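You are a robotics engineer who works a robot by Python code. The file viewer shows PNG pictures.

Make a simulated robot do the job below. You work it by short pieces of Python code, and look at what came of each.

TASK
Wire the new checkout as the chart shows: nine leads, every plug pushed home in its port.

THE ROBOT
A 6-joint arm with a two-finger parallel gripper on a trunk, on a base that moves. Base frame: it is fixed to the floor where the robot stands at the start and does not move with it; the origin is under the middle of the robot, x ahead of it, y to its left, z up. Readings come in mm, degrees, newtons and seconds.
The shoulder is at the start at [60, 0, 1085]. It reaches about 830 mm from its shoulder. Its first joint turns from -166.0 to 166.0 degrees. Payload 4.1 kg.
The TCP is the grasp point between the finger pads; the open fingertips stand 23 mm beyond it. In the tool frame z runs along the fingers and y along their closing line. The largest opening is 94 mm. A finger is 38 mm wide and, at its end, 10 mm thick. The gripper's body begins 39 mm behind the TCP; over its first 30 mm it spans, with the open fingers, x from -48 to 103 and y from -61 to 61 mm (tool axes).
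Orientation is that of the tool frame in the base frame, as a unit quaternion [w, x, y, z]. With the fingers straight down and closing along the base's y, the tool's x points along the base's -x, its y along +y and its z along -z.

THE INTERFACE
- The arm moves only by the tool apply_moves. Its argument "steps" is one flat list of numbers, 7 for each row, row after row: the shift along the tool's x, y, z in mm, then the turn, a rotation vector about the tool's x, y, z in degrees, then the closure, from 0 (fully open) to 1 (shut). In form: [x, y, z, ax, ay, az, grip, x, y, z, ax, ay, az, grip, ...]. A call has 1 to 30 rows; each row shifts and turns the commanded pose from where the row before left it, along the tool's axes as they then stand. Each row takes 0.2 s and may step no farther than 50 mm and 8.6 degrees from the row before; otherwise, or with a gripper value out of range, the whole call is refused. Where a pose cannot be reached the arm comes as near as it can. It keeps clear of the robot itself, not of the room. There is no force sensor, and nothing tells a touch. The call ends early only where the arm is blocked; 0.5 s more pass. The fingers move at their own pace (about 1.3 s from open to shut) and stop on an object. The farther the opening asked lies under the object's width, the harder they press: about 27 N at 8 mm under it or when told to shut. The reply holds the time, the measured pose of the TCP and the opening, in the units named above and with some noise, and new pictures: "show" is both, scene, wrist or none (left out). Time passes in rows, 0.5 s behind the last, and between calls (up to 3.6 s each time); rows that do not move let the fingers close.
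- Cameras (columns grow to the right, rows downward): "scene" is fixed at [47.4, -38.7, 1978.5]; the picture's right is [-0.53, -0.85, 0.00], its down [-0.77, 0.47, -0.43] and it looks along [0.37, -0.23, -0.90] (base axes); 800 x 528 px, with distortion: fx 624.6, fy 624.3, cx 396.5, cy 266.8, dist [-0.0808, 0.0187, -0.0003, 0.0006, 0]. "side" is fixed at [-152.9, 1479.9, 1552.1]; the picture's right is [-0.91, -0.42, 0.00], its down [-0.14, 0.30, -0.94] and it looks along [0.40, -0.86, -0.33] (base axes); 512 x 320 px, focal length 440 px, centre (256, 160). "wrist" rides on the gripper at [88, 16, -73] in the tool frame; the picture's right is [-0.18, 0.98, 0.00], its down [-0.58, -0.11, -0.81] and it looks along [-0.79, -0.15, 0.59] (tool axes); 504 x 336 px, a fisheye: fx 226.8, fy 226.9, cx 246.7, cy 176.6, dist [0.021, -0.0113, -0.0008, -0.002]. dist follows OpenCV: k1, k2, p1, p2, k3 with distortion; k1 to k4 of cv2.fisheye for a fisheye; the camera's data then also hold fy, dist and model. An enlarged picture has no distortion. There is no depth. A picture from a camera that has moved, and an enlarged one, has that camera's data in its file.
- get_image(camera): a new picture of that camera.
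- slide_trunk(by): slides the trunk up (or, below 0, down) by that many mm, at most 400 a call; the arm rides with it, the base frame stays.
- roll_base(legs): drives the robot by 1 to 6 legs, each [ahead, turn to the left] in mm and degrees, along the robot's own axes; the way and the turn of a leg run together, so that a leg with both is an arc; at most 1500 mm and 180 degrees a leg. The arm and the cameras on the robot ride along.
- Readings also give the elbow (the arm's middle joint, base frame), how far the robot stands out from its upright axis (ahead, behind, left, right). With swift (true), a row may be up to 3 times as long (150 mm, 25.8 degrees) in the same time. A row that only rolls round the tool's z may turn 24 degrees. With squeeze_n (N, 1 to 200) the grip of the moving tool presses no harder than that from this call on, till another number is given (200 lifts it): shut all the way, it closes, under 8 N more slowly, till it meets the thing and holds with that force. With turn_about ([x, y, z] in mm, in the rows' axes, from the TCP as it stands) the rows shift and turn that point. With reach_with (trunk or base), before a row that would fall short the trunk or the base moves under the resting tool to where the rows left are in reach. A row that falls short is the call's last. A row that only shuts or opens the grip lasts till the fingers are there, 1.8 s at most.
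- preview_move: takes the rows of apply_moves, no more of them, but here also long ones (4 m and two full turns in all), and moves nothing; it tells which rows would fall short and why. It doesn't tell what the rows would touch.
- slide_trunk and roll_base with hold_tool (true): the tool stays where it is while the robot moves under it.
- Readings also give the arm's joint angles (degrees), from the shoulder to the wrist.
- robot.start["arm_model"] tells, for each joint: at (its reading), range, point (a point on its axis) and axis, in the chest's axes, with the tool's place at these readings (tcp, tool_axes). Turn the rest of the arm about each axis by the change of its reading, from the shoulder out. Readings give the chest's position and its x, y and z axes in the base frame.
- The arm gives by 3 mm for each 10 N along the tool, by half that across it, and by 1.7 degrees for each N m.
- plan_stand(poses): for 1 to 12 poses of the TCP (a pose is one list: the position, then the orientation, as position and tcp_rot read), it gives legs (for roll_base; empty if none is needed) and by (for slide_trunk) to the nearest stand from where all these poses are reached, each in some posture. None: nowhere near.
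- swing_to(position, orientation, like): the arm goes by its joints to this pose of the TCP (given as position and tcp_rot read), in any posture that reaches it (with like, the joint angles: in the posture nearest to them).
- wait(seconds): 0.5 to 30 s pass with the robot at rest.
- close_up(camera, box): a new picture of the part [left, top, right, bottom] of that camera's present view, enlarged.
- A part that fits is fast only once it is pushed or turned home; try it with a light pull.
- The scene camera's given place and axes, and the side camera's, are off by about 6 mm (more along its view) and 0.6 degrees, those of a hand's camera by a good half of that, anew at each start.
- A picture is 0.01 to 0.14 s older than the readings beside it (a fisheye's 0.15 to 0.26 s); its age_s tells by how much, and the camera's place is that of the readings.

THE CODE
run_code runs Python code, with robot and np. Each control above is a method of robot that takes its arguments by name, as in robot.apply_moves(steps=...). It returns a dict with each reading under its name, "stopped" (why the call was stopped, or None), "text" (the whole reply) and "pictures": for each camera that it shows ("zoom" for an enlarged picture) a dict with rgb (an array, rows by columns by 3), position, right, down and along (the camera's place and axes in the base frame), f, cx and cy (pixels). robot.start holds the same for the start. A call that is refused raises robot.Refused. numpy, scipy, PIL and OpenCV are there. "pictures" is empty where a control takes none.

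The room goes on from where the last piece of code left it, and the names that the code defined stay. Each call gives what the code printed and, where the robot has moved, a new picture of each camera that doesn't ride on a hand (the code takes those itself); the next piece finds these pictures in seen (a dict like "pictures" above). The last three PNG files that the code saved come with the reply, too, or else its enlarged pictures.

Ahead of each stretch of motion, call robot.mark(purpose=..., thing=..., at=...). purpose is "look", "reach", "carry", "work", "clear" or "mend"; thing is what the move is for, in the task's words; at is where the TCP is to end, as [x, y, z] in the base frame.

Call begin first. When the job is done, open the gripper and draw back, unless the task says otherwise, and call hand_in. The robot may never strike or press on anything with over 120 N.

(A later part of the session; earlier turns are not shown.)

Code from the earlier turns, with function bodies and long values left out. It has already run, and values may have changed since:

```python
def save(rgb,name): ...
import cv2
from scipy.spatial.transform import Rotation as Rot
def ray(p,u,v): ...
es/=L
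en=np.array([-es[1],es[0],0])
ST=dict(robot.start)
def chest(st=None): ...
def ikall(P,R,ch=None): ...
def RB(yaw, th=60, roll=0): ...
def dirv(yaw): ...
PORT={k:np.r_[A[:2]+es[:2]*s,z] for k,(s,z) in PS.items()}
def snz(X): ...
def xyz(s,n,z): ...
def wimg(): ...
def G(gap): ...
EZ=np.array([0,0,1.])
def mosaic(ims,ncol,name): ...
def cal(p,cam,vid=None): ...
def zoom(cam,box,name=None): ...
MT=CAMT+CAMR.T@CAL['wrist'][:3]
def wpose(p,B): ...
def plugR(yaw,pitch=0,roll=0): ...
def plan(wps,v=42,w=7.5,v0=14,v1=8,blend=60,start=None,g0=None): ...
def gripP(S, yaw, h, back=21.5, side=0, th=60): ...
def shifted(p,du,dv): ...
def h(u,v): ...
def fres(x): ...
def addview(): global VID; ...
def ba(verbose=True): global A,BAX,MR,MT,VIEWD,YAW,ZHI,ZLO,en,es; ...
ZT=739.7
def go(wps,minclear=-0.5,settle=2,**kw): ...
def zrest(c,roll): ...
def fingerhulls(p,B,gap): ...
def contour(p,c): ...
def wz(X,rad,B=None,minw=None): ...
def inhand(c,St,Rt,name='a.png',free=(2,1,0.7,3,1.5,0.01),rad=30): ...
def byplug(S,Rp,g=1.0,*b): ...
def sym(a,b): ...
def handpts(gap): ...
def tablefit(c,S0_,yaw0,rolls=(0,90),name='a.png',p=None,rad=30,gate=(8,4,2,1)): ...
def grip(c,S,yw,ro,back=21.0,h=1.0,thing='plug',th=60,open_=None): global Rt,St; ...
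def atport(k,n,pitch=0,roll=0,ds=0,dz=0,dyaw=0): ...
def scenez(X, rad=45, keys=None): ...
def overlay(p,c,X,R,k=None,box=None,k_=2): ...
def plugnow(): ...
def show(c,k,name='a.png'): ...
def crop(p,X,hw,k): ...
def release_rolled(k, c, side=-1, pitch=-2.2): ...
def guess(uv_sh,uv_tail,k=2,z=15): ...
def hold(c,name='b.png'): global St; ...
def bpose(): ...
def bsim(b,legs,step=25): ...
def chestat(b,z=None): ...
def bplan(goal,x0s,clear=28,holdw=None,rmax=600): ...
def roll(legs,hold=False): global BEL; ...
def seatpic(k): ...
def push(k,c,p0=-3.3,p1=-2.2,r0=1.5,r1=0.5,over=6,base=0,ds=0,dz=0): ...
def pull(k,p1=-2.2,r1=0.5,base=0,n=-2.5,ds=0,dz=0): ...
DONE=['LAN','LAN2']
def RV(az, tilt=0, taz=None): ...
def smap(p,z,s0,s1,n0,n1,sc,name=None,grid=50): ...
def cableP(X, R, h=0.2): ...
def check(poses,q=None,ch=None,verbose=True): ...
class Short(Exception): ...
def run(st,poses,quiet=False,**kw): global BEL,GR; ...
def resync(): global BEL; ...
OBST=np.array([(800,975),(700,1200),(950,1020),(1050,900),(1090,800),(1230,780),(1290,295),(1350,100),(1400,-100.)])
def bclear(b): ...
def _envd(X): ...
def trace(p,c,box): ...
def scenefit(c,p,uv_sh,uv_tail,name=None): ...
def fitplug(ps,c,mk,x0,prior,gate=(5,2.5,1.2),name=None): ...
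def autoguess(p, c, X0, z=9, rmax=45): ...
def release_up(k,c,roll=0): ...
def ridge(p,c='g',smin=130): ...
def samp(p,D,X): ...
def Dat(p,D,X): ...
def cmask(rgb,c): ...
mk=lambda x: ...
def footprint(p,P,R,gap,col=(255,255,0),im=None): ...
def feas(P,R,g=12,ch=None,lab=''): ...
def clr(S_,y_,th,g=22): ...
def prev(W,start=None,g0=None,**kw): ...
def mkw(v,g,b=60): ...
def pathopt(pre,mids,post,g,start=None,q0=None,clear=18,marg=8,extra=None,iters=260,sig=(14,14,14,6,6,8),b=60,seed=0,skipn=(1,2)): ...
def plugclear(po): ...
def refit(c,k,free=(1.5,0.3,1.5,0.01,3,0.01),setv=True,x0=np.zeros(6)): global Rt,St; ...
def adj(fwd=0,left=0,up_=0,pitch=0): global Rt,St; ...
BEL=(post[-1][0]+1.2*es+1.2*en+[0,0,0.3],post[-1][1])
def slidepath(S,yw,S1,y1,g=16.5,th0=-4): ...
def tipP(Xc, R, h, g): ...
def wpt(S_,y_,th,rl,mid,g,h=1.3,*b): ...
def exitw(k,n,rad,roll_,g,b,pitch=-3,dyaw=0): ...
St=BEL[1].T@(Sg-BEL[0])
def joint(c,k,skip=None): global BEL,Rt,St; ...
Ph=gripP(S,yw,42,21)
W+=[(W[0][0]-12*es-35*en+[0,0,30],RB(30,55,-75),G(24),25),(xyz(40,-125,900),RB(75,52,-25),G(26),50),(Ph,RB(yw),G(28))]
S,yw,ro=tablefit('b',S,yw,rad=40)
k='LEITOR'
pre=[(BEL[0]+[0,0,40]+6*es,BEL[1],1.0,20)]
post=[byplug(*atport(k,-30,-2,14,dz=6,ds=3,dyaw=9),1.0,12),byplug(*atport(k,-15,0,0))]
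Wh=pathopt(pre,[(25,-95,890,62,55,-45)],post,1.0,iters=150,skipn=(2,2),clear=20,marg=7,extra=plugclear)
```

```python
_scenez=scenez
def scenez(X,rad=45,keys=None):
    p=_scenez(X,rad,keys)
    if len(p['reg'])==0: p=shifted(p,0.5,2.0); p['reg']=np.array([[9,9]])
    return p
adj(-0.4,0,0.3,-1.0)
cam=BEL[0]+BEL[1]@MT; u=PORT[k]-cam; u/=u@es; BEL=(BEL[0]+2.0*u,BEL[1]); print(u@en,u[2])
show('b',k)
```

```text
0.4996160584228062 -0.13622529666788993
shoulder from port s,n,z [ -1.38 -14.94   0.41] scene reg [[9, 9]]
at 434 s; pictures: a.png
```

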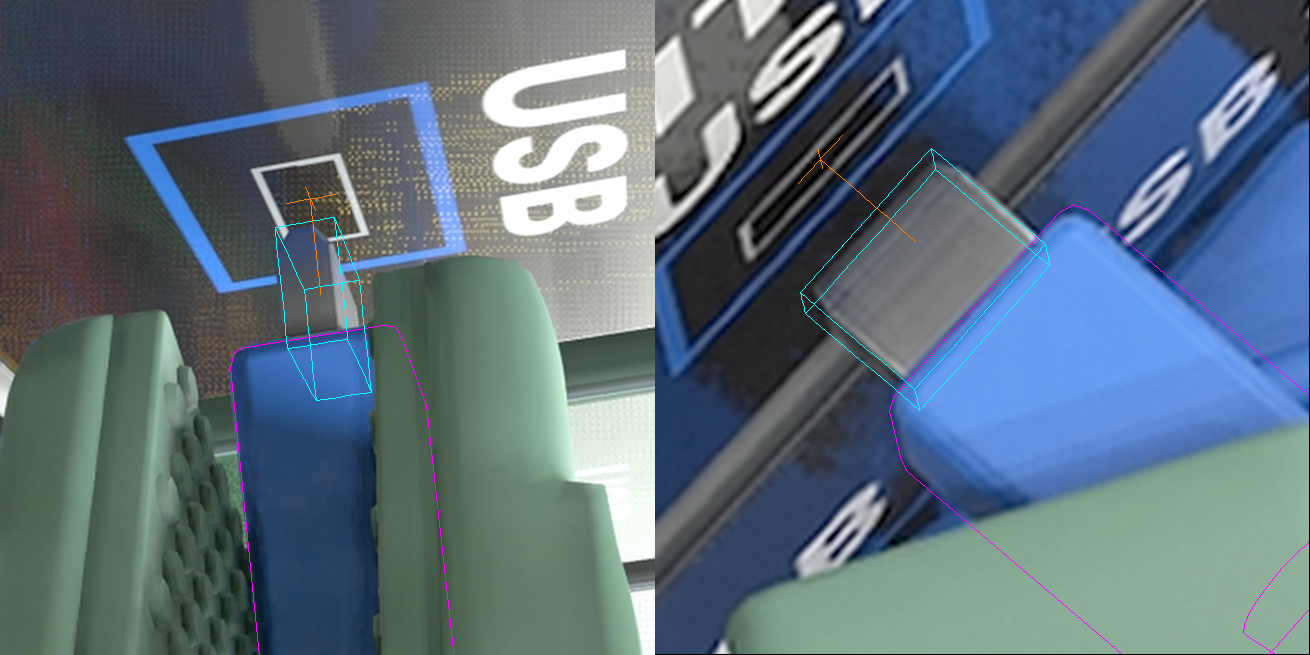

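```python
adj(-0.1,0.15,0,-0.6)
a,b=push(k,'b',0,0,0,0,over=6)
c_,d_=pull(k,0,0,n=-3)
mosaic([a,b,c_,d_],2,'a.png')
save(zoom('scene',[125,200,215,280])['rgb'],'g.png'); save(cv2.resize(zoom('side',[155,175,205,215])['rgb'],None,fx=2,fy=2),'h.png')
```

```text
rows 7 clear {'rack': (-2.9, 6, 8), 'self': (12.6, 6, 56)} ikerr 0.0 margin [97. 58.  7. 56. 18. 63.] maxstep [1. 0. 0. 1. 0. 0.] end [  62.   60.  140.  108.   97. -109.]
aim [ 347.04 -115.72  881.19] off [-4.49 -3.63  0.78] rot 0.96 gap 11.8 q [  63.6   59.6  140.7  108.3   96.4 -109.1] t 436.3
lag s,n,z -0.8443267642750087 -6.72016507559401 -0.03790281108024374
rows 4 clear {'rack': (-0.3, 0, 8), 'self': (12.9, 0, 56)} ikerr 0.0 margin [99. 58.  6. 56. 19. 63.] maxstep [1. 0. 0. 1. 0. 0.] end [  65.   60.  140.  106.   96. -109.]
aim [ 338.47 -118.48  881.19] off [ 3.57 -0.63  0.68] rot 0.33 gap 11.8 q [  64.4   59.4  140.2  106.8   95.8 -108.5] t 437.6
came back by 0.917964226426906
at 438 s; pictures: scene, side, a.png, g.png, h.png
```

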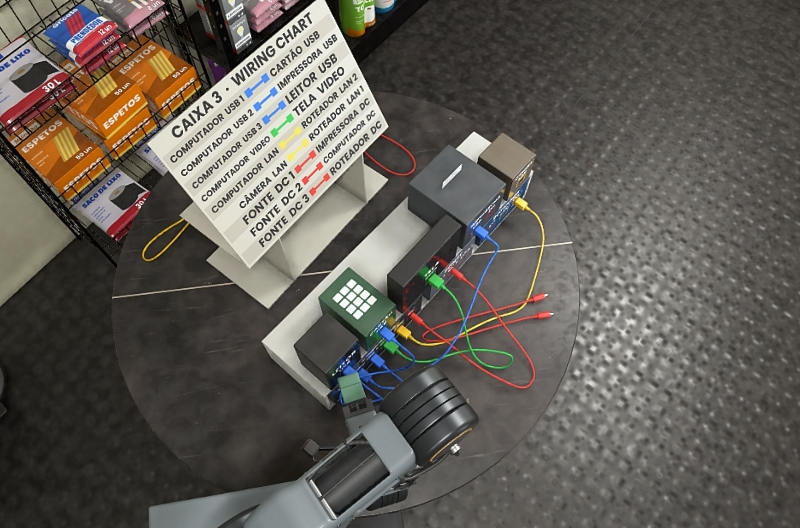

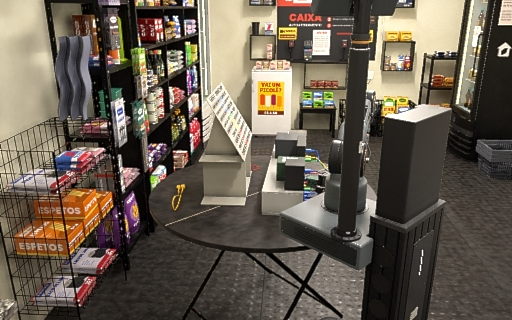

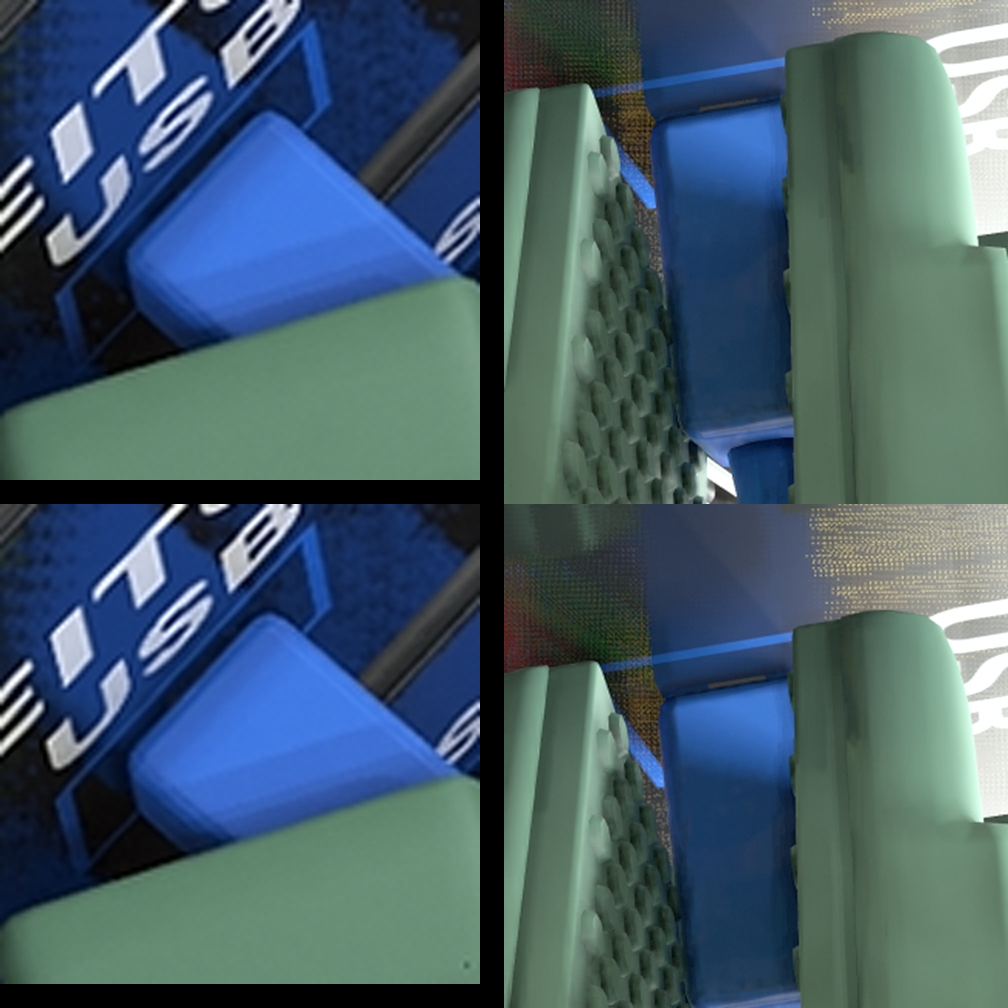

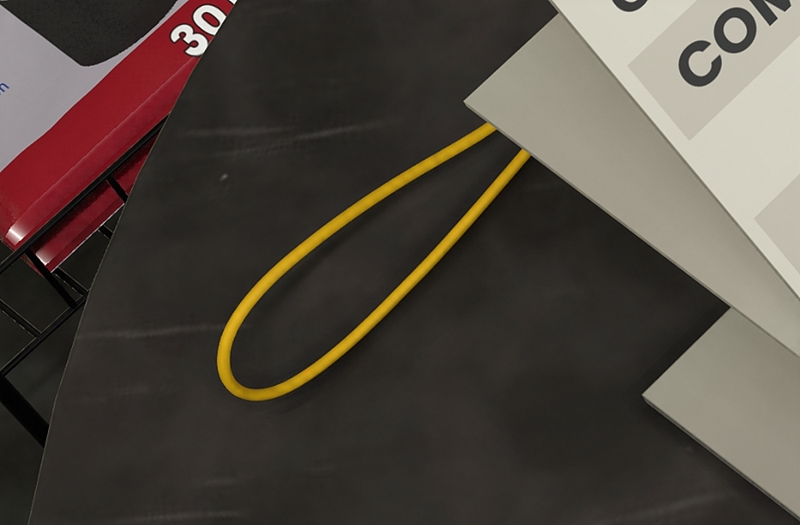

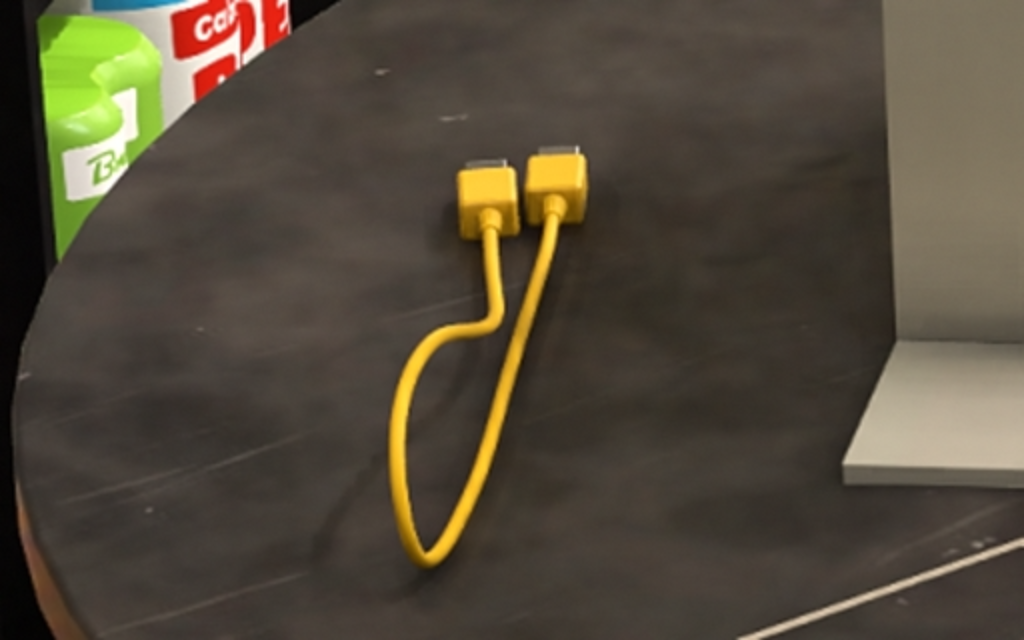

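```python
DONE.append('LEITOR')
py=cal(zoom('scene',[125,200,215,280]),'scene'); pd_=cal(zoom('side',[155,175,205,215]),'side')
Dd=ridge(pd_,'y')
for uv in [(480,133),(400,180),(330,228),(270,278),(238,318),(224,355),(228,380),(240,392),(262,394),(300,379),(340,350),(400,292),(460,228)]:
    o,d=ray(py,*uv); zz=np.arange(-8,80,0.25); Xs=o+d*((ZT+zz-o[2])/d[2])[:,None]; a=Dat(pd_,Dd,Xs)
    pk=[i for i in range(1,len(a)-1) if a[i]>1.2 and a[i]>=a[max(0,i-10):i+10].max() and a[i]>a[i-1]]
    print(uv,[(np.round(snz(Xs[i])-[0,0,ZT],1).tolist(),round(np.linalg.norm(Xs[i,:2]-[148.6,130]))) for i in pk])
```

```text
(480, 133) [([95.2, 572.8, -7.2], 795), ([88.1, 546.1, 31.8], 768), ([86.3, 539.3, 41.8], 761), ([80.3, 516.7, 74.8], 739)]
(400, 180) [([58.8, 557.9, 24.0], 766), ([55.6, 544.0, 44.2], 752), ([52.3, 529.4, 65.5], 738), ([50.3, 520.8, 78.0], 729)]
(330, 228) [([26.7, 541.8, 52.5], 739)]
(270, 278) [([-0.4, 533.2, 65.2], 721)]
(238, 318) [([-16.7, 531.3, 62.5], 713), ([-18.2, 521.3, 77.0], 703)]
(224, 355) [([-27.7, 531.1, 52.0], 709)]
(228, 380) [([-31.9, 530.1, 41.0], 707)]
(240, 392) [([-31.4, 529.4, 32.2], 707)]
(262, 394) [([-26.1, 529.8, 22.2], 709), ([-29.7, 502.7, 63.0], 682)]
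(300, 379) [([-12.9, 531.8, 11.2], 715), ([-15.8, 512.5, 40.5], 696)]
(340, 350) [([4.3, 536.1, 2.2], 725), ([1.9, 521.4, 24.5], 711)]
(400, 292) [([30.8, 527.6, 18.0], 727)]
(460, 228) [([61.6, 534.2, 13.8], 746)]
at 438 s; pictures: 1997_zoom.png, 1998_zoom.png
```

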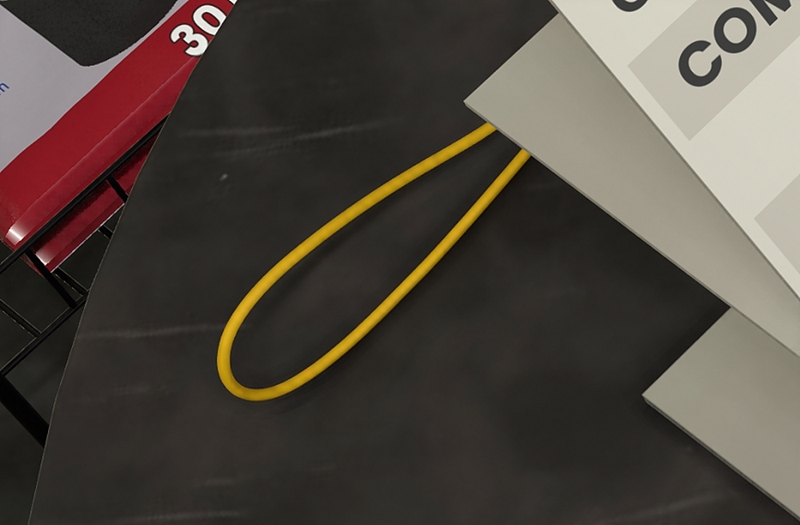

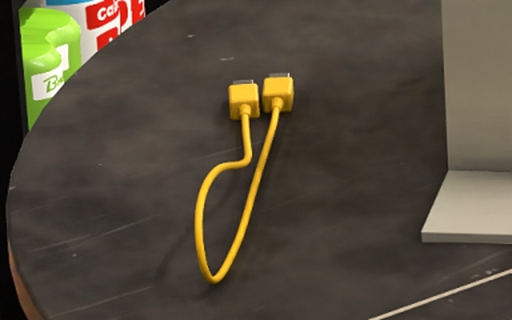

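```python
def pinchR(t,tilt,taz):
    a=np.sin(np.radians(tilt))*dirv(taz)-np.cos(np.radians(tilt))*EZ; x=t-(t@a)*a; x/=np.linalg.norm(x); return np.stack([x,np.cross(a,x),a],1)
Xp=xyz(-19,532,ZT+55); tt=-(0.82*es+0.57*EZ)
for tl,tz in ((25,-5),(30,-5),(35,-5),(30,10),(35,10)):
    Rp_=pinchR(tt,tl,tz); Pp=Xp-13*Rp_[:,2]; feas(Pp,Rp_,24,lab=str((tl,tz))); feas(Pp-45*Rp_[:,2],Rp_,24,lab='   hover')
for dy in (7,10,13):
  for n_,rad,rl in ((-12,30,38),(-14,28,50),(-14,28,65)):
    w=exitw('LEITOR',n_,rad,rl,24,15,pitch=-3,dyaw=dy); feas(w[0],w[1],24,lab=str((dy,n_,rad,rl)))
```

```text
(25, -5) [-20.  82.  35.  -3.  38.  61.] margin 33 {'table': 33.7}
   hover [-20.  70.  52.  -3.  33.  61.] margin 48 {}
(30, -5) [-20.  78.  45.  -5.  27.  61.] margin 40 {'table': 31.8}
   hover [-20.  67.  60.  -5.  23.  62.] margin 51 {}
(35, -5) [-20.  76.  51.  -8.  18.  63.] margin 42 {'table': 30.2}
   hover [-20.  65.  66. -11.  14.  66.] margin 53 {}
(30, 10) [-17.  79.  43.  14.  29.  41.] margin 39 {'table': 32.3, 'chart': 42.0}
   hover [-17.  68.  59.  16.  25.  38.] margin 50 {'chart': 34.9}
(35, 10) [-17.  76.  50.  22.  20.  30.] margin 42 {'table': 30.6, 'chart': 43.9}
   hover [-16.  66.  65.  28.  17.  24.] margin 52 {'chart': 36.9}
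(7, -12, 30, 38) [ 68.  36. 147.  93.  69. -60.] margin 0 {'rack': 15.8, 'self': 31.8}
(7, -14, 28, 50) [ 66.  32. 144.  88.  64. -41.] margin 3 {'rack': 16.0}
(7, -14, 28, 65) [ 64.  29. 140.  79.  61. -17.] margin 7 {'rack': 14.1}
(10, -12, 30, 38) [ 68.  36. 145.  89.  69. -58.] margin 2 {'rack': 17.3, 'self': 39.2}
(10, -14, 28, 50) [ 66.  32. 142.  84.  65. -40.] margin 5 {'rack': 16.9}
(10, -14, 28, 65) [ 64.  30. 138.  76.  62. -15.] margin 9 {'rack': 14.2}
(13, -12, 30, 38) [ 68.  37. 143.  85.  69. -57.] margin 4 {'rack': 18.9}
(13, -14, 28, 50) [ 66.  33. 140.  80.  65. -38.] margin 7 {'rack': 17.8}
(13, -14, 28, 65) [ 63.  30. 136.  72.  63. -14.] margin 11 {'rack': 14.3}
at 438 s; pictures: none, as the robot has not moved
```

```python
Rp_=pinchR(tt,30,0); Pp=Xp-13*Rp_[:,2]; Ph=Pp-45*Rp_[:,2]
pre=[exitw('LEITOR',-5,15,8,23,5,pitch=0,dyaw=5),exitw('LEITOR',-18,32,42,24,15,pitch=-3,dyaw=17)]
post=[(Ph-40*Rp_[:,2]+[0,0,25],Rp_,G(24),40),(Ph,Rp_,G(24))]
Wh=pathopt(pre,[(-5,-35,1000,72,38,-15),(-70,200,990,85,15,-5)],post,G(24),iters=200,skipn=(3,1),clear=20,marg=7)
qs,*_=prev(pre+Wh+post,v=40,w=7,v0=6)
```

```text
cost 1228 pen 79 [[-28.0, -42.0, 971.0, 60.0, 54.0, -21.0], [-38.0, 202.0, 987.0, 89.0, 9.0, -3.0]]
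rows 29 clear {'rack': (7.4, 0, 35), 'chart': (42.5, 20, 50), 'self': (16.2, 2, 52)} ikerr 0.0 margin [94. 51.  4. 60. 21. 65.] maxstep [ 9.  6.  8. 10.  6. 13.] end [-19.  67.  60.   2.  23.  54.]
every row is in reach
at 438 s; pictures: scene, side
```

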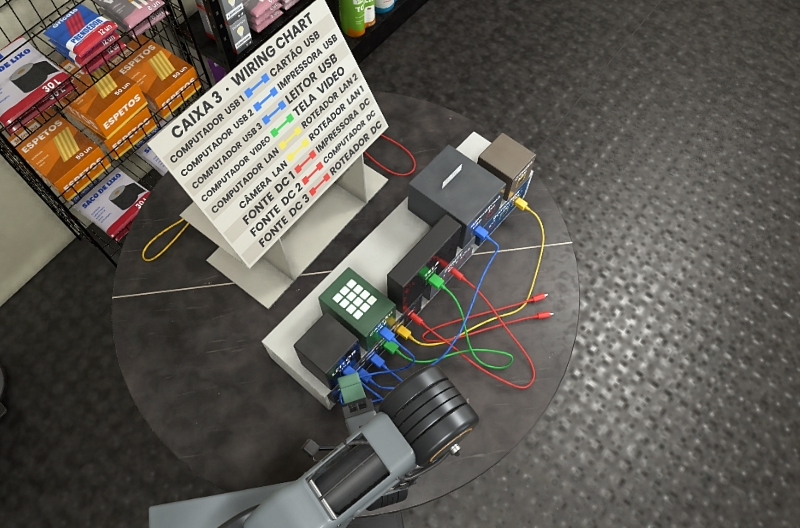

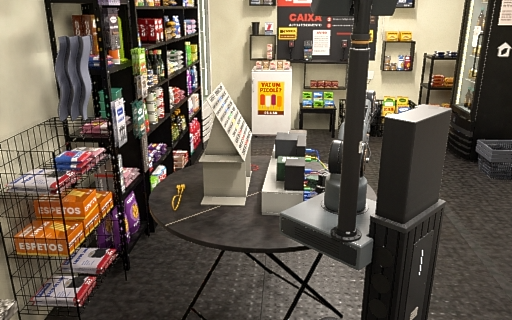

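```python
P,R,_=byplug(*atport('LEITOR',-1.2,0,0))
robot.mark(purpose='clear',thing='let go of the plug in LEITOR USB',at=list(pre[1][0]))
run(BEL,[(P,R,G(14)),(P,R,G(22))],quiet=True)
robot.mark(purpose='reach',thing='loop of the second yellow lead',at=list(Pp))
go(pre+Wh+post,v=40,w=7,v0=6,minclear=-1)
resync(); save(wimg()['rgb'],'w.png')
m=smap(cal(zoom('scene',[250,180,620,500]),'scene'),ZT+3,-120,720,-340,120,1.7,'h.png')
pw=wz(Xp,75); Dw=ridge(pw,'y'); save(pw['rgb'],'a.png')
for uv in [(330,228),(270,278),(250,300),(238,318),(229,336),(224,355),(228,380),(240,392),(262,394),(300,379)]:
    o,d=ray(py,*uv); zz=np.arange(-8,80,0.25); Xs=o+d*((ZT+zz-o[2])/d[2])[:,None]; a=Dat(pw,Dw,Xs)
    pk=[i for i in range(1,len(a)-1) if a[i]>1.2 and a[i]>=a[max(0,i-10):i+10].max() and a[i]>a[i-1]]
    print(uv,[np.round(snz(Xs[i])-[0,0,ZT],1).tolist() for i in pk])
```

```text
rows 29 clear {'rack': (6.1, 0, 35), 'chart': (42.5, 20, 50), 'self': (16.7, 2, 52)} ikerr 0.0 margin [95. 51.  4. 60. 21. 65.] maxstep [ 9.  7.  8. 10.  6. 13.] end [-19.  67.  60.   2.  23.  54.]
aim [832.48 108.94 844.93] off [ 2.04 -3.28  2.41] rot 0.26 gap 23.9 q [-18.6  67.5  58.6   2.2  24.1  53.6] t 445.6
(330, 228) [[29.8, 558.0, 29.0], [29.1, 554.5, 34.0], [28.0, 548.7, 42.5], [27.2, 544.7, 48.2]]
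(270, 278) [[0.8, 540.8, 54.2], [0.4, 537.9, 58.5]]
(250, 300) [[-9.0, 538.6, 55.2], [-9.3, 536.7, 58.0], [-10.7, 527.7, 71.0], [-11.5, 522.0, 79.2]]
(238, 318) [[-15.7, 538.2, 52.5]]
(229, 336) [[-21.8, 537.2, 49.5]]
(224, 355) [[-27.0, 536.3, 44.2]]
(228, 380) [[-31.3, 534.5, 34.5], [-34.9, 505.5, 77.5]]
(240, 392) [[-30.8, 533.7, 25.8], [-33.6, 512.0, 58.2]]
(262, 394) [[-25.5, 534.8, 14.8], [-27.1, 522.3, 33.5]]
(300, 379) [[-11.3, 542.5, -5.0], [-12.1, 537.6, 2.5], [-12.7, 533.6, 8.5]]
at 446 s; pictures: scene, side, w.png, h.png, a.png
```

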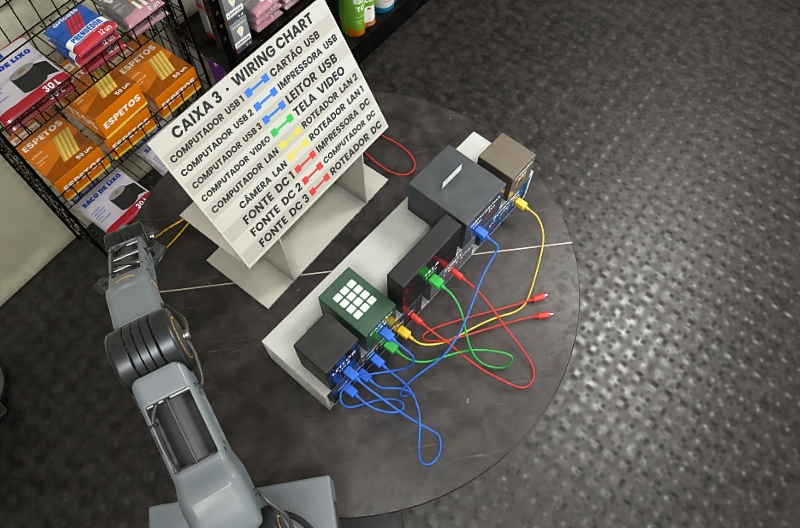

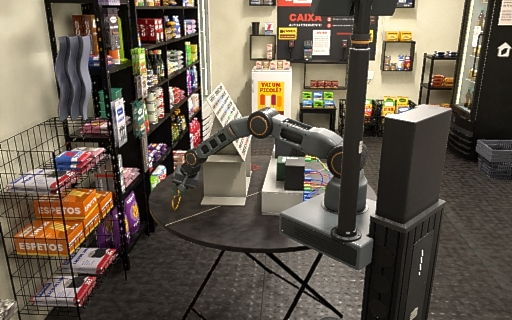

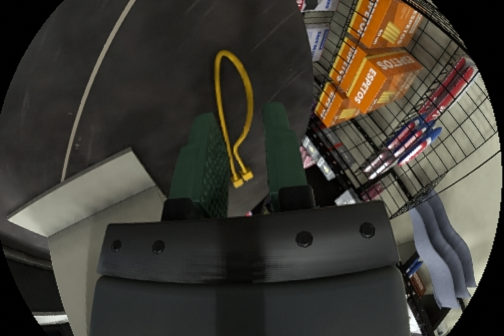

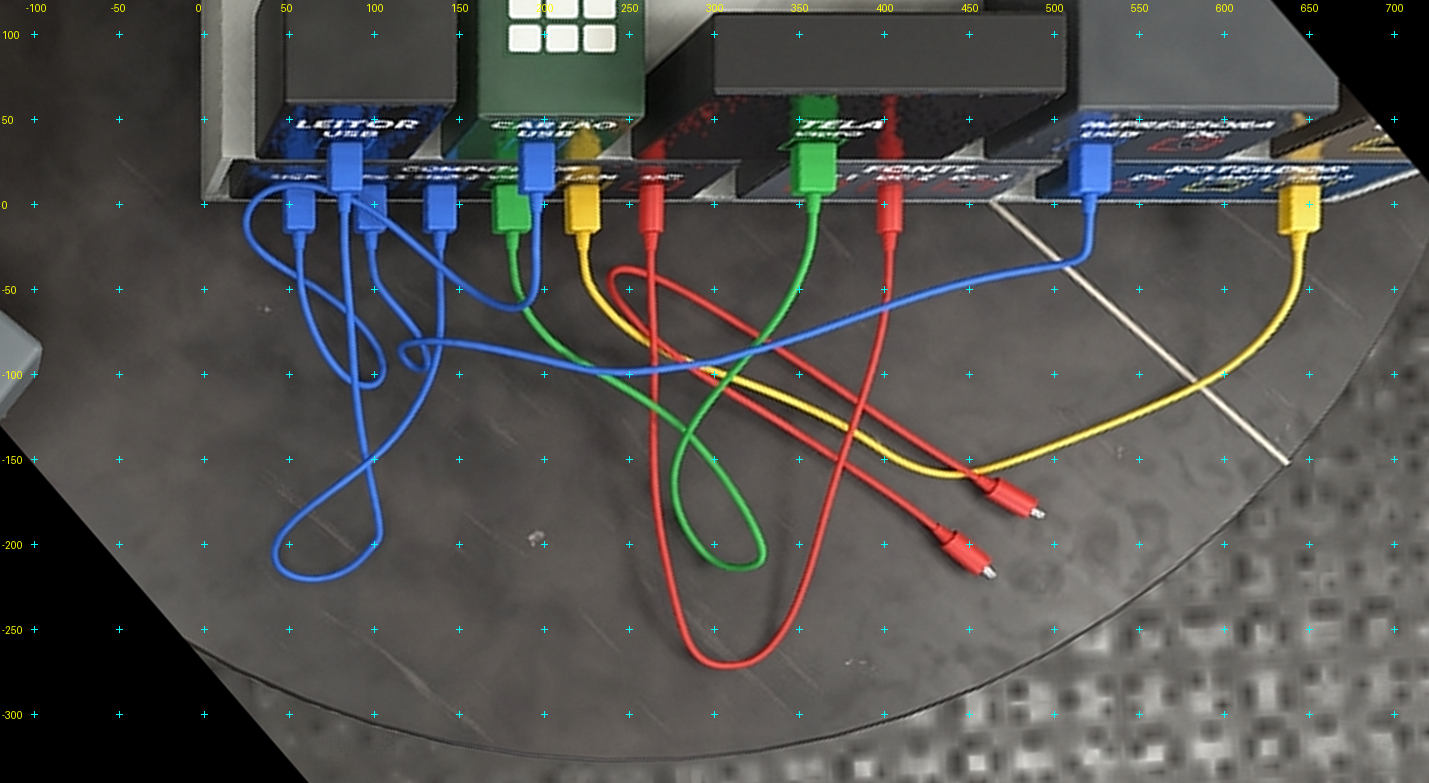

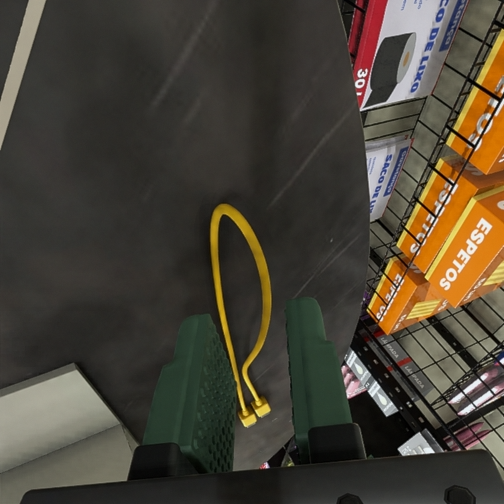

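```python
Xp=xyz(-18,537.8,ZT+51.5); tt=-(0.88*es+0.12*en+0.45*EZ); Rp_=pinchR(tt,30,0); Pp=Xp-13*Rp_[:,2]
robot.mark(purpose='reach',thing='loop of the second yellow lead',at=list(Pp))
go([(Pp-22*Rp_[:,2],Rp_,G(22),8),(Pp,Rp_,G(18))],v=12,v0=7,v1=3,settle=0)
run(BEL,[(BEL[0],BEL[1],1.0)]*2); a=wimg()['rgb']
assert 2<ST['finger_gap']<5
W=[(Pp+[0,0,110]+8*es,pinchR(tt,30,0),1.0,50),(xyz(-25,505,1050),RV(105,22,0),1.0,60),(xyz(-65,420,1160),RV(100,10,0),1.0)]
robot.mark(purpose='carry',thing='second yellow lead',at=list(W[-1][0]))
go(W,v=20,v0=6,v1=5)
mosaic([a,wimg()['rgb']],2,'w.png'); save(cv2.resize(zoom('side',[120,100,270,220])['rgb'],None,fx=2,fy=2),'h.png')
```

```text
rows 6 clear {'table': (29.6, 5, 9), 'chart': (44.9, 0, 25)} ikerr 0.0 margin [145.  37.  38. 162.  86. 119.] maxstep [0. 3. 4. 0. 1. 1.] end [-19.  81.  40.   2.  29.  52.]
aim [860.8  109.77 802.46] off [1.31 1.26 0.89] rot 0.38 gap 17.9 q [-19.1  81.   39.8   2.   28.9  52.1] t 448.4
aim [860.8  109.77 802.46] off [1.48 1.7  0.96] rot 0.36 gap 3.1 q [-19.2  81.   39.7   2.   28.9  52.1] t 449.4
rows 22 clear {'table': (42.9, 0, 9), 'chart': (44.5, 5, 14)} ikerr 0.0 margin [144.  39.  39. 162.  37.  93.] maxstep [0. 3. 2. 0. 3. 3.] end [-20.  38.  54.   0.  78.  79.]
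aim [ 740.76  118.38 1160.  ] off [-0.65 -1.37  0.07] rot 0.47 gap 3.1 q [-19.5  37.8  54.    0.7  77.8  78.8] t 454.3
at 455 s; pictures: scene, side, w.png, h.png
```

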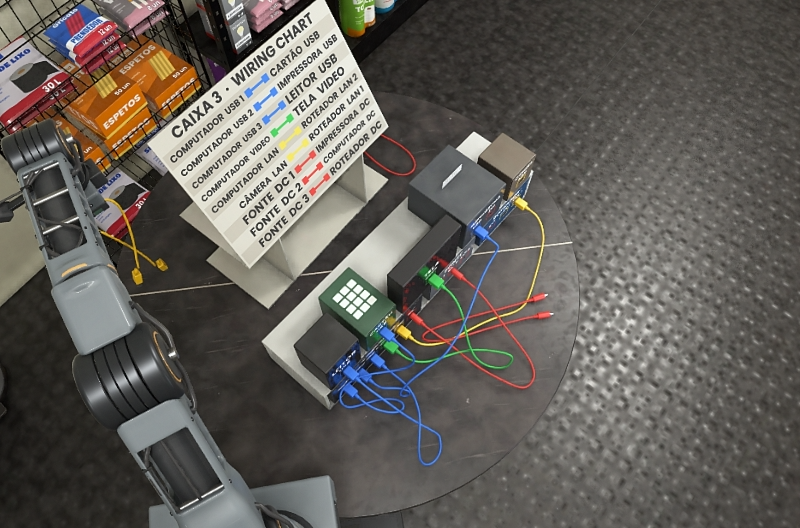

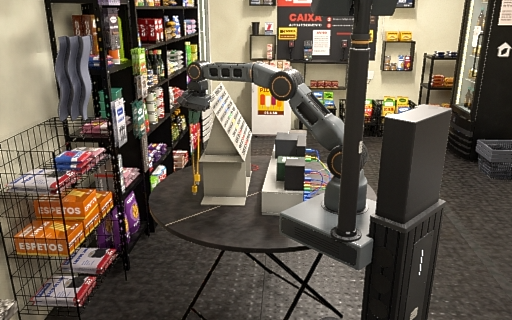

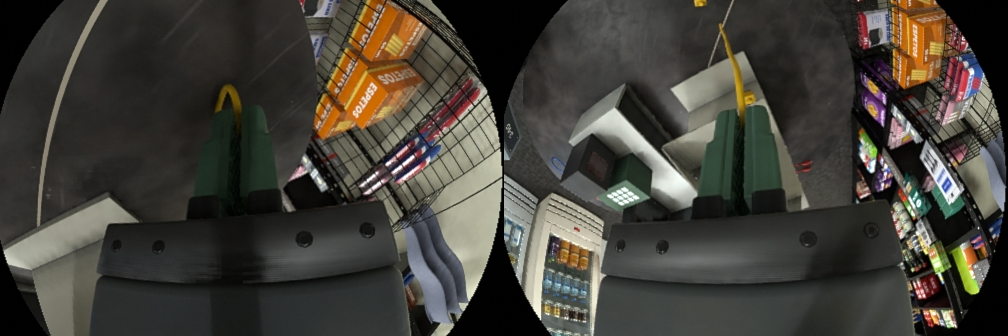

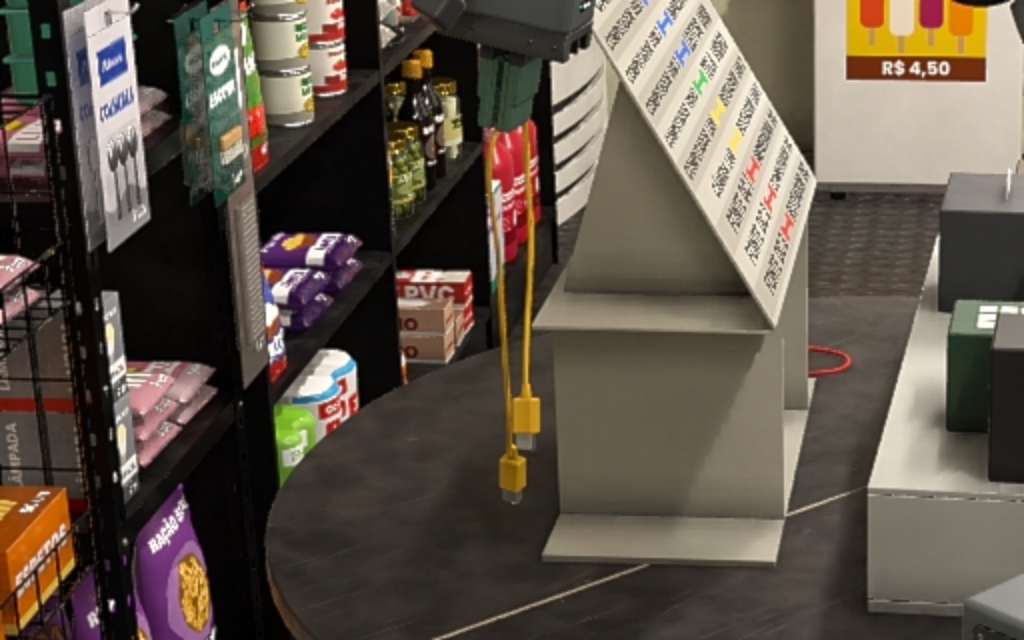

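```python
StY=RB(0).T@np.array([32,0,-20.5]); RtE=RB(0).T@plugR(0,0,90); StR=RB(0).T@np.array([31,0,-22.2]); RtR=RB(0).T@plugR(0,0,0)
def at(k,n,pitch,roll_,St_,Rt_):
    S_,Rp=atport(k,n,pitch,roll_); R=Rp@Rt_.T; return S_-R@St_,R
TASK={'touch':(xyz(160,-150,1075),RV(-10)),'layend':(xyz(400,-280,790),RV(-10)),'ygrip':(gripP(xyz(150,-150,749),75,1,21),RB(75)),
 'LAN1':at('LAN1',-20,-3.5,2,StY,RtE),'CAM':at('CAMERA',-20,0,2,StY,RtE),
 'rA':(gripP(xyz(455,-212,746),-112,1,24,th=55),RB(-112,55)),'rA2':(gripP(xyz(485,-180,746),-102,1,24,th=55),RB(-102,55)),
 'DC1':at('DC1',-16,0,20,StR,RtR),'DC3':at('DC3',-16,0,20,StR,RtR),'RDC':at('RDC',-16,0,-15,StR,RtR),'IDC':at('IDC',-16,0,0,StR,RtR),
 'rC':(xyz(545,235,765),RV(100,8,30))}
def score(b,show_=False):
    ch=chestat(b); out={}
    for nm,(P,R) in TASK.items():
        sol=[(q,m) for q,m in ikall(P,R,ch) if q[4]>0]
        if not sol: out[nm]=(-99,-99); continue
        q,m=max(sol,key=lambda t:t[1]); _,worst,_,_=check([(P,R,G(14))],q=q,ch=ch,verbose=False); out[nm]=(round(m),round(worst['self'][0]))
        if show_: print(nm,np.round(q),out[nm])
    return out
res=[]
for x in (170,210,250,290):
    for y in (-880,-920,-960):
        for hd in (20,45,70):
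            b=np.array([x,y,hd],float); c=bclear(b)
            if c<22: continue
            o=score(b); res.append((min(min(v[0],v[1]/2) for v in o.values()),x,y,hd,round(c),min(o,key=lambda n:min(o[n][0],o[n][1]/2))))
for r_ in sorted(res,reverse=True)[:10]: print(r_)
```

```text
(11, 210, -920, 20, 87, 'IDC')
(10, 250, -920, 20, 72, 'IDC')
(8, 210, -920, 45, 93, 'IDC')
(6.0, 290, -920, 45, 72, 'CAM')
(6, 250, -920, 45, 81, 'IDC')
(6, 170, -920, 20, 102, 'ygrip')
(5, 210, -920, 70, 160, 'ygrip')
(4, 250, -920, 70, 145, 'IDC')
(3, 290, -920, 70, 129, 'IDC')
(2.5, 170, -880, 20, 65, 'CAM')
at 455 s; pictures: none, as the robot has not moved
```

```python
print(OBST.shape, OBST.min(0),OBST.max(0))
for b in ([215,-920,20],[235,-915,0],[230,-910,10]):
    print(b,round(bclear(np.array(b,float))),score(np.array(b,float)))
score(np.array([215,-920,20.]),True)
goal=np.array([220,-918,15.])
legs=bplan(goal,[[(-200,-75),(650,0),(650,110)],[(-250,-60),(300,-20),(500,20),(500,95)],[(-120,-80),(800,10),(500,105)]],clear=35)
```

```text
(9, 2) [ 700. -100.] [1400. 1200.]
[215, -920, 20] 85 {'touch': (20, 266), 'layend': (26, 90), 'ygrip': (14, 176), 'LAN1': (29, 66), 'CAM': (20, 25), 'rA': (32, 125), 'rA2': (32, 116), 'DC1': (41, 132), 'DC3': (25, 59), 'RDC': (20, 31), 'IDC': (11, 52), 'rC': (44, 272)}
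[235, -915, 0] 92 {'touch': (-99, -99), 'layend': (30, 100), 'ygrip': (19, 170), 'LAN1': (29, 83), 'CAM': (23, 47), 'rA': (30, 164), 'rA2': (31, 150), 'DC1': (44, 167), 'DC3': (28, 102), 'RDC': (22, 74), 'IDC': (13, 88), 'rC': (45, 224)}
[230, -910, 10] 75 {'touch': (19, 236), 'layend': (27, 110), 'ygrip': (17, 187), 'LAN1': (29, 59), 'CAM': (20, 27), 'rA': (32, 142), 'rA2': (33, 122), 'DC1': (41, 152), 'DC3': (25, 78), 'RDC': (20, 48), 'IDC': (10, 60), 'rC': (46, 247)}
touch [-70.  64.  22.  -0.  94. -80.] (20, 266)
layend [-79.  44. 121.  -0.  15. -71.] (26, 90)
ygrip [ -77.   70.   88. -150.   41.  -12.] (14, 176)
LAN1 [-64.  73. 110. -84.  86. -87.] (29, 66)
CAM [-61.  57. 127. -87.  89. -84.] (20, 25)
rA [-59.  72.  79.   9.  83.   5.] (32, 125)
rA2 [-58.  71.  82.  -0.  83.  -0.] (32, 116)
DC1 [ -68.   60.  106. -114.   55.    8.] (41, 132)
DC3 [ -63.   56.  122. -125.   61.   21.] (25, 59)
RDC [ -60.   55.  127. -110.   62.  -15.] (20, 31)
IDC [ -60.   35.  136. -113.   56.   -9.] (11, 52)
rC [-19.  74.  57.  -2.  41. 120.] (44, 272)
2432 [[-154.0, -87.0], [782.0, -0.0], [760.0, 123.0]] [ 225.03 -917.44   15.3 ] clear 80
2370 [[-170.0, -63.0], [292.0, -24.0], [627.0, 16.0], [544.0, 107.0]] [ 227.8  -915.49   15.3 ] clear 77
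2237 [[-118.0, -84.0], [902.0, 9.0], [504.0, 110.0]] [ 209.97 -920.63   14.3 ] clear 71
at 455 s; pictures: none, as the robot has not moved
```

```python
C_,CR_=chest(); Pt=C_+CR_@[370,90,0]; Pt[2]=1310
W=[(xyz(-75,300,1260),RV(170,4,0),1.0,60),(Pt,RV(250),1.0)]
qs,*_=prev(W,v=20,w=5,v0=5,v1=4)
```

```text
rows 32 clear {} ikerr 0.0 margin [144.  77.  53. 163.  16.  95.] maxstep [0. 2. 2. 0. 1. 5.] end [-16.  -7.  89.   0.  99. -74.]
at 455 s; pictures: none, as the robot has not moved
```

```python
robot.mark(purpose='carry',thing='second yellow lead, to the front of the rack',at=list(xyz(140,-170,1100)))
go(W,v=20,w=5,v0=5,v1=4,settle=0)
legs=bplan(np.array([228,-912,14.]),[[(-118,-84),(902,9),(504,110)]],clear=45)
roll(legs); resync()
save(wimg()['rgb'],'w.png')
```

```text
rows 32 clear {} ikerr 0.0 margin [144.  77.  53. 163.  16.  95.] maxstep [0. 2. 2. 0. 1. 5.] end [-16.  -7.  89.   0.  99. -74.]
aim [ 473.29  101.94 1310.  ] off [ 1.36 -1.87 -0.95] rot 0.68 gap 3.1 q [-15.6  -7.3  88.5   0.5  98.5 -75. ] t 462.3
2225 [[-119.0, -83.0], [892.0, 9.0], [507.0, 109.0]] [ 231.08 -912.46   14.3 ] clear 60
base [ 213.3 -908.4   12.3] chest [213.8, -909.5, 1084.3] tool [ 558.55 -741.4  1309.35] [558.9, -743.3, 1308.9] [ 557.64 -743.83 1308.93] moved [  85.26 -843.34   -0.65] q [-15.6  -7.4  88.6   0.5  98.6 -74.8] t 500.8
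at 501 s; pictures: scene, side, w.png
```

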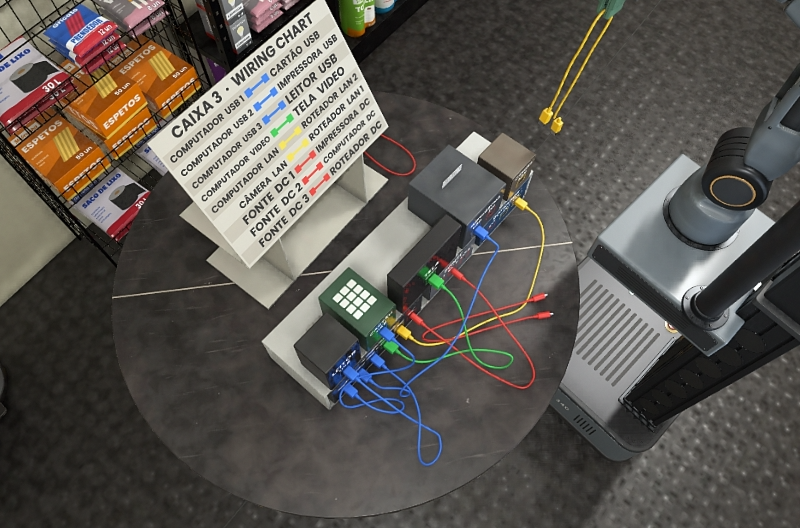

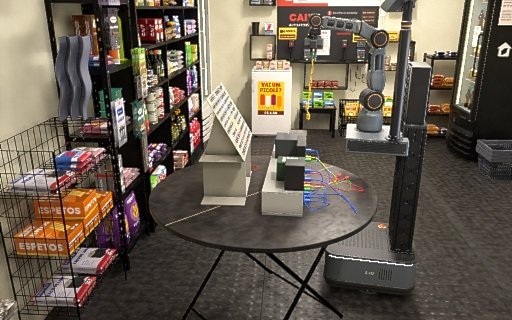

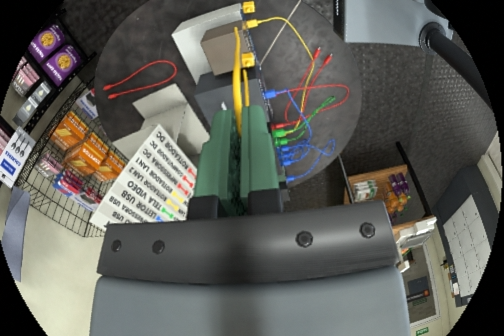

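```python
ps=cal(zoom('scene',[515,60,635,145]),'scene'); pd_=cal(zoom('side',[285,50,345,110]),'side'); pw=wpose(zoom('wrist',[195,0,300,90]),BEL)
mosaic([ps['rgb'],pd_['rgb'],pw['rgb']],3,'g.png'); print(snz(BEL[0]),np.degrees(np.arctan2(BEL[1][1,0],BEL[1][0,0])))
```

```text
[ 698.63  -18.17 1308.63] -77.10335922434045
at 505 s; pictures: none, as the robot has not moved
```

```python
save(np.hstack([ps['rgb'][:504],np.pad(pd_['rgb'],((0,184),(0,0),(0,0))),pw['rgb'][:504]]),'g.png')
```

```text
at 505 s; pictures: g.png
```

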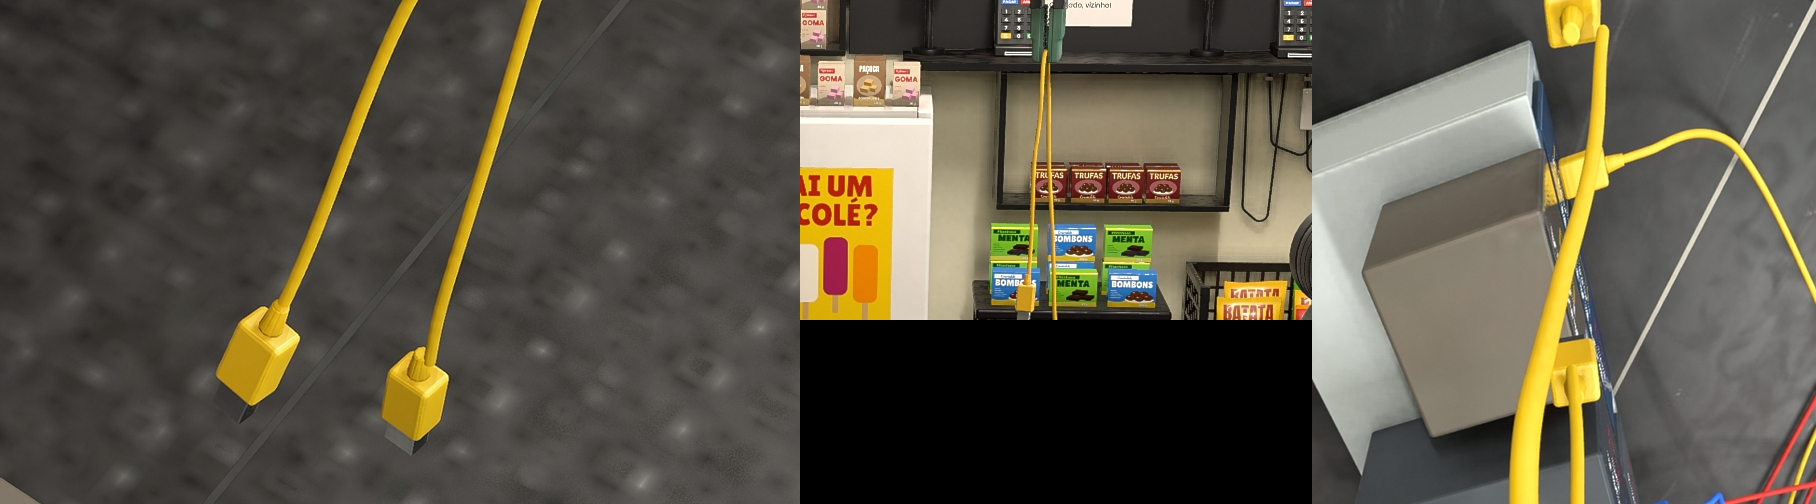

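```python
def smooth(st,poses,win=5,rep=1):
    L=[(st[0],st[1],poses[0][2])]+list(poses)
    for _ in range(rep):
        Lp=[L[0]]*(win-1)+L+[L[-1]]*(win-1)
        L=[(np.mean([a[0] for a in Lp[i:i+win]],0),Rot.from_matrix([a[1] for a in Lp[i:i+win]]).mean().as_matrix(),Lp[i+win-1][2]) for i in range(len(Lp)-win+1)]
    return L[1:]
def gosm(W,v=30,w=6,rep=1,dry=False):
    st,poses=plan(W,v=v,w=w,v0=v,v1=v); poses=smooth(st,poses,5,rep); qs,worst,mar,e=check(poses)
    assert mar>0.5 and e<1 and min(t[0] for t in worst.values())>0
    if not dry: run(st,poses+[poses[-1]])
    return poses
W=[(xyz(520,-150,1290),RV(-50),1.0,100),(xyz(250,-178,1190),RV(-25,6,100),1.0,70),(xyz(150,-178,1095),RV(-20,10,100),1.0)]
poses=gosm(W,v=34,rep=2,dry=True)
if len(poses)<=29: gosm(W,v=34,rep=2)
ps=cal(zoom('scene',[370,330,530,450]),'scene'); pw=wpose(wimg(),BEL); save(ps['rgb'],'g.png'); save(pw['rgb'],'w.png')
```

```text
rows 27 clear {} ikerr 0.0 margin [ 84.  69.  44. 163.  17.  97.] maxstep [6. 5. 5. 0. 2. 2.] end [-80.  49.  46.   1.  75. -67.]
rows 27 clear {} ikerr 0.0 margin [ 84.  69.  44. 163.  17.  97.] maxstep [6. 5. 5. 0. 2. 2.] end [-80.  49.  46.   1.  75. -67.]
aim [ 237.53 -269.68 1095.  ] off [ 0.41  0.65 -1.37] rot 0.11 gap 3.1 q [-80.5  48.9  46.2   1.3  75.  -67.5] t 514.0
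at 514 s; pictures: scene, side, g.png, w.png
```

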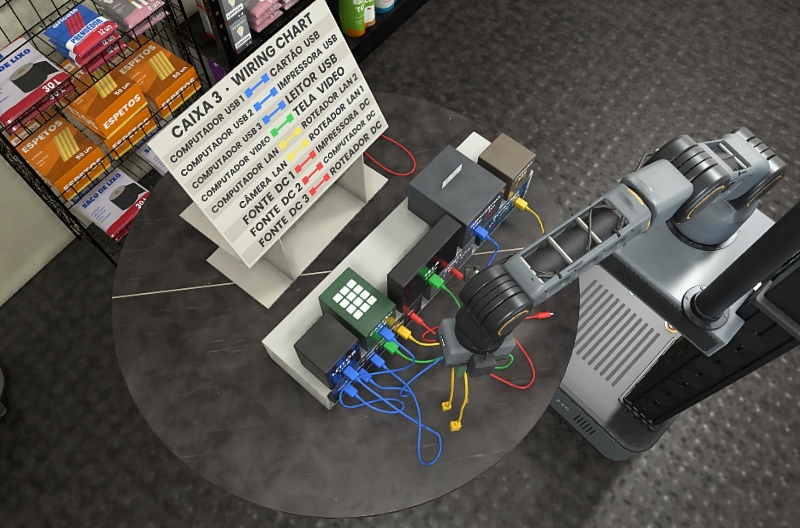

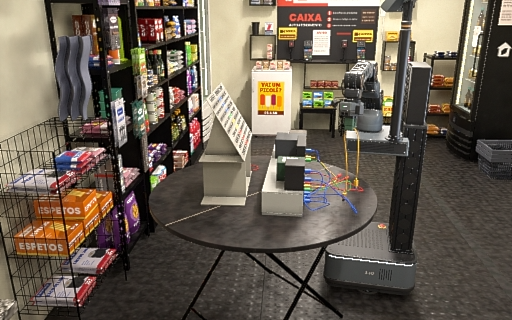

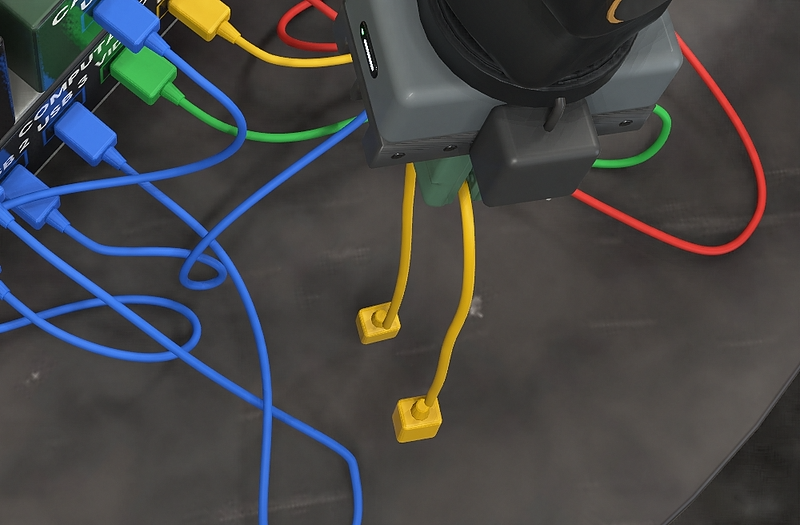

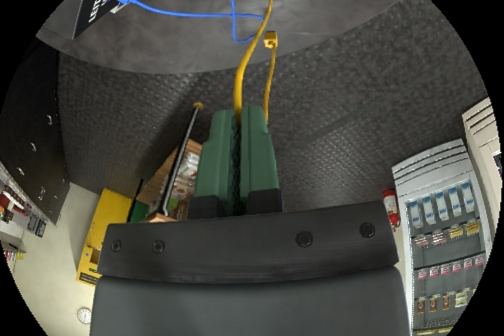

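```python
ps=cal(zoom('scene',[420,385,490,440]),'scene'); pd_=cal(zoom('side',[330,160,380,200]),'side')
save(np.hstack([ps['rgb'],cv2.resize(pd_['rgb'],None,fx=1.64,fy=1.64)[:525]]),'g.png')
for p_ in (ps,pd_):
    m=cv2.morphologyEx(cmask(p_['rgb'],'y'),cv2.MORPH_OPEN,cv2.getStructuringElement(cv2.MORPH_ELLIPSE,(45,45) if p_ is ps else (13,13)))
    n_,lab,stt,cen=cv2.connectedComponentsWithStats(m); print(cen[1:],stt[1:,4])
```

```text
[[322.96 254.07]
 [393.17 401.05]] [7523 9469]
[[264.81 182.23]
 [186.95 277.97]] [2282 1461]
at 518 s; pictures: g.png
```

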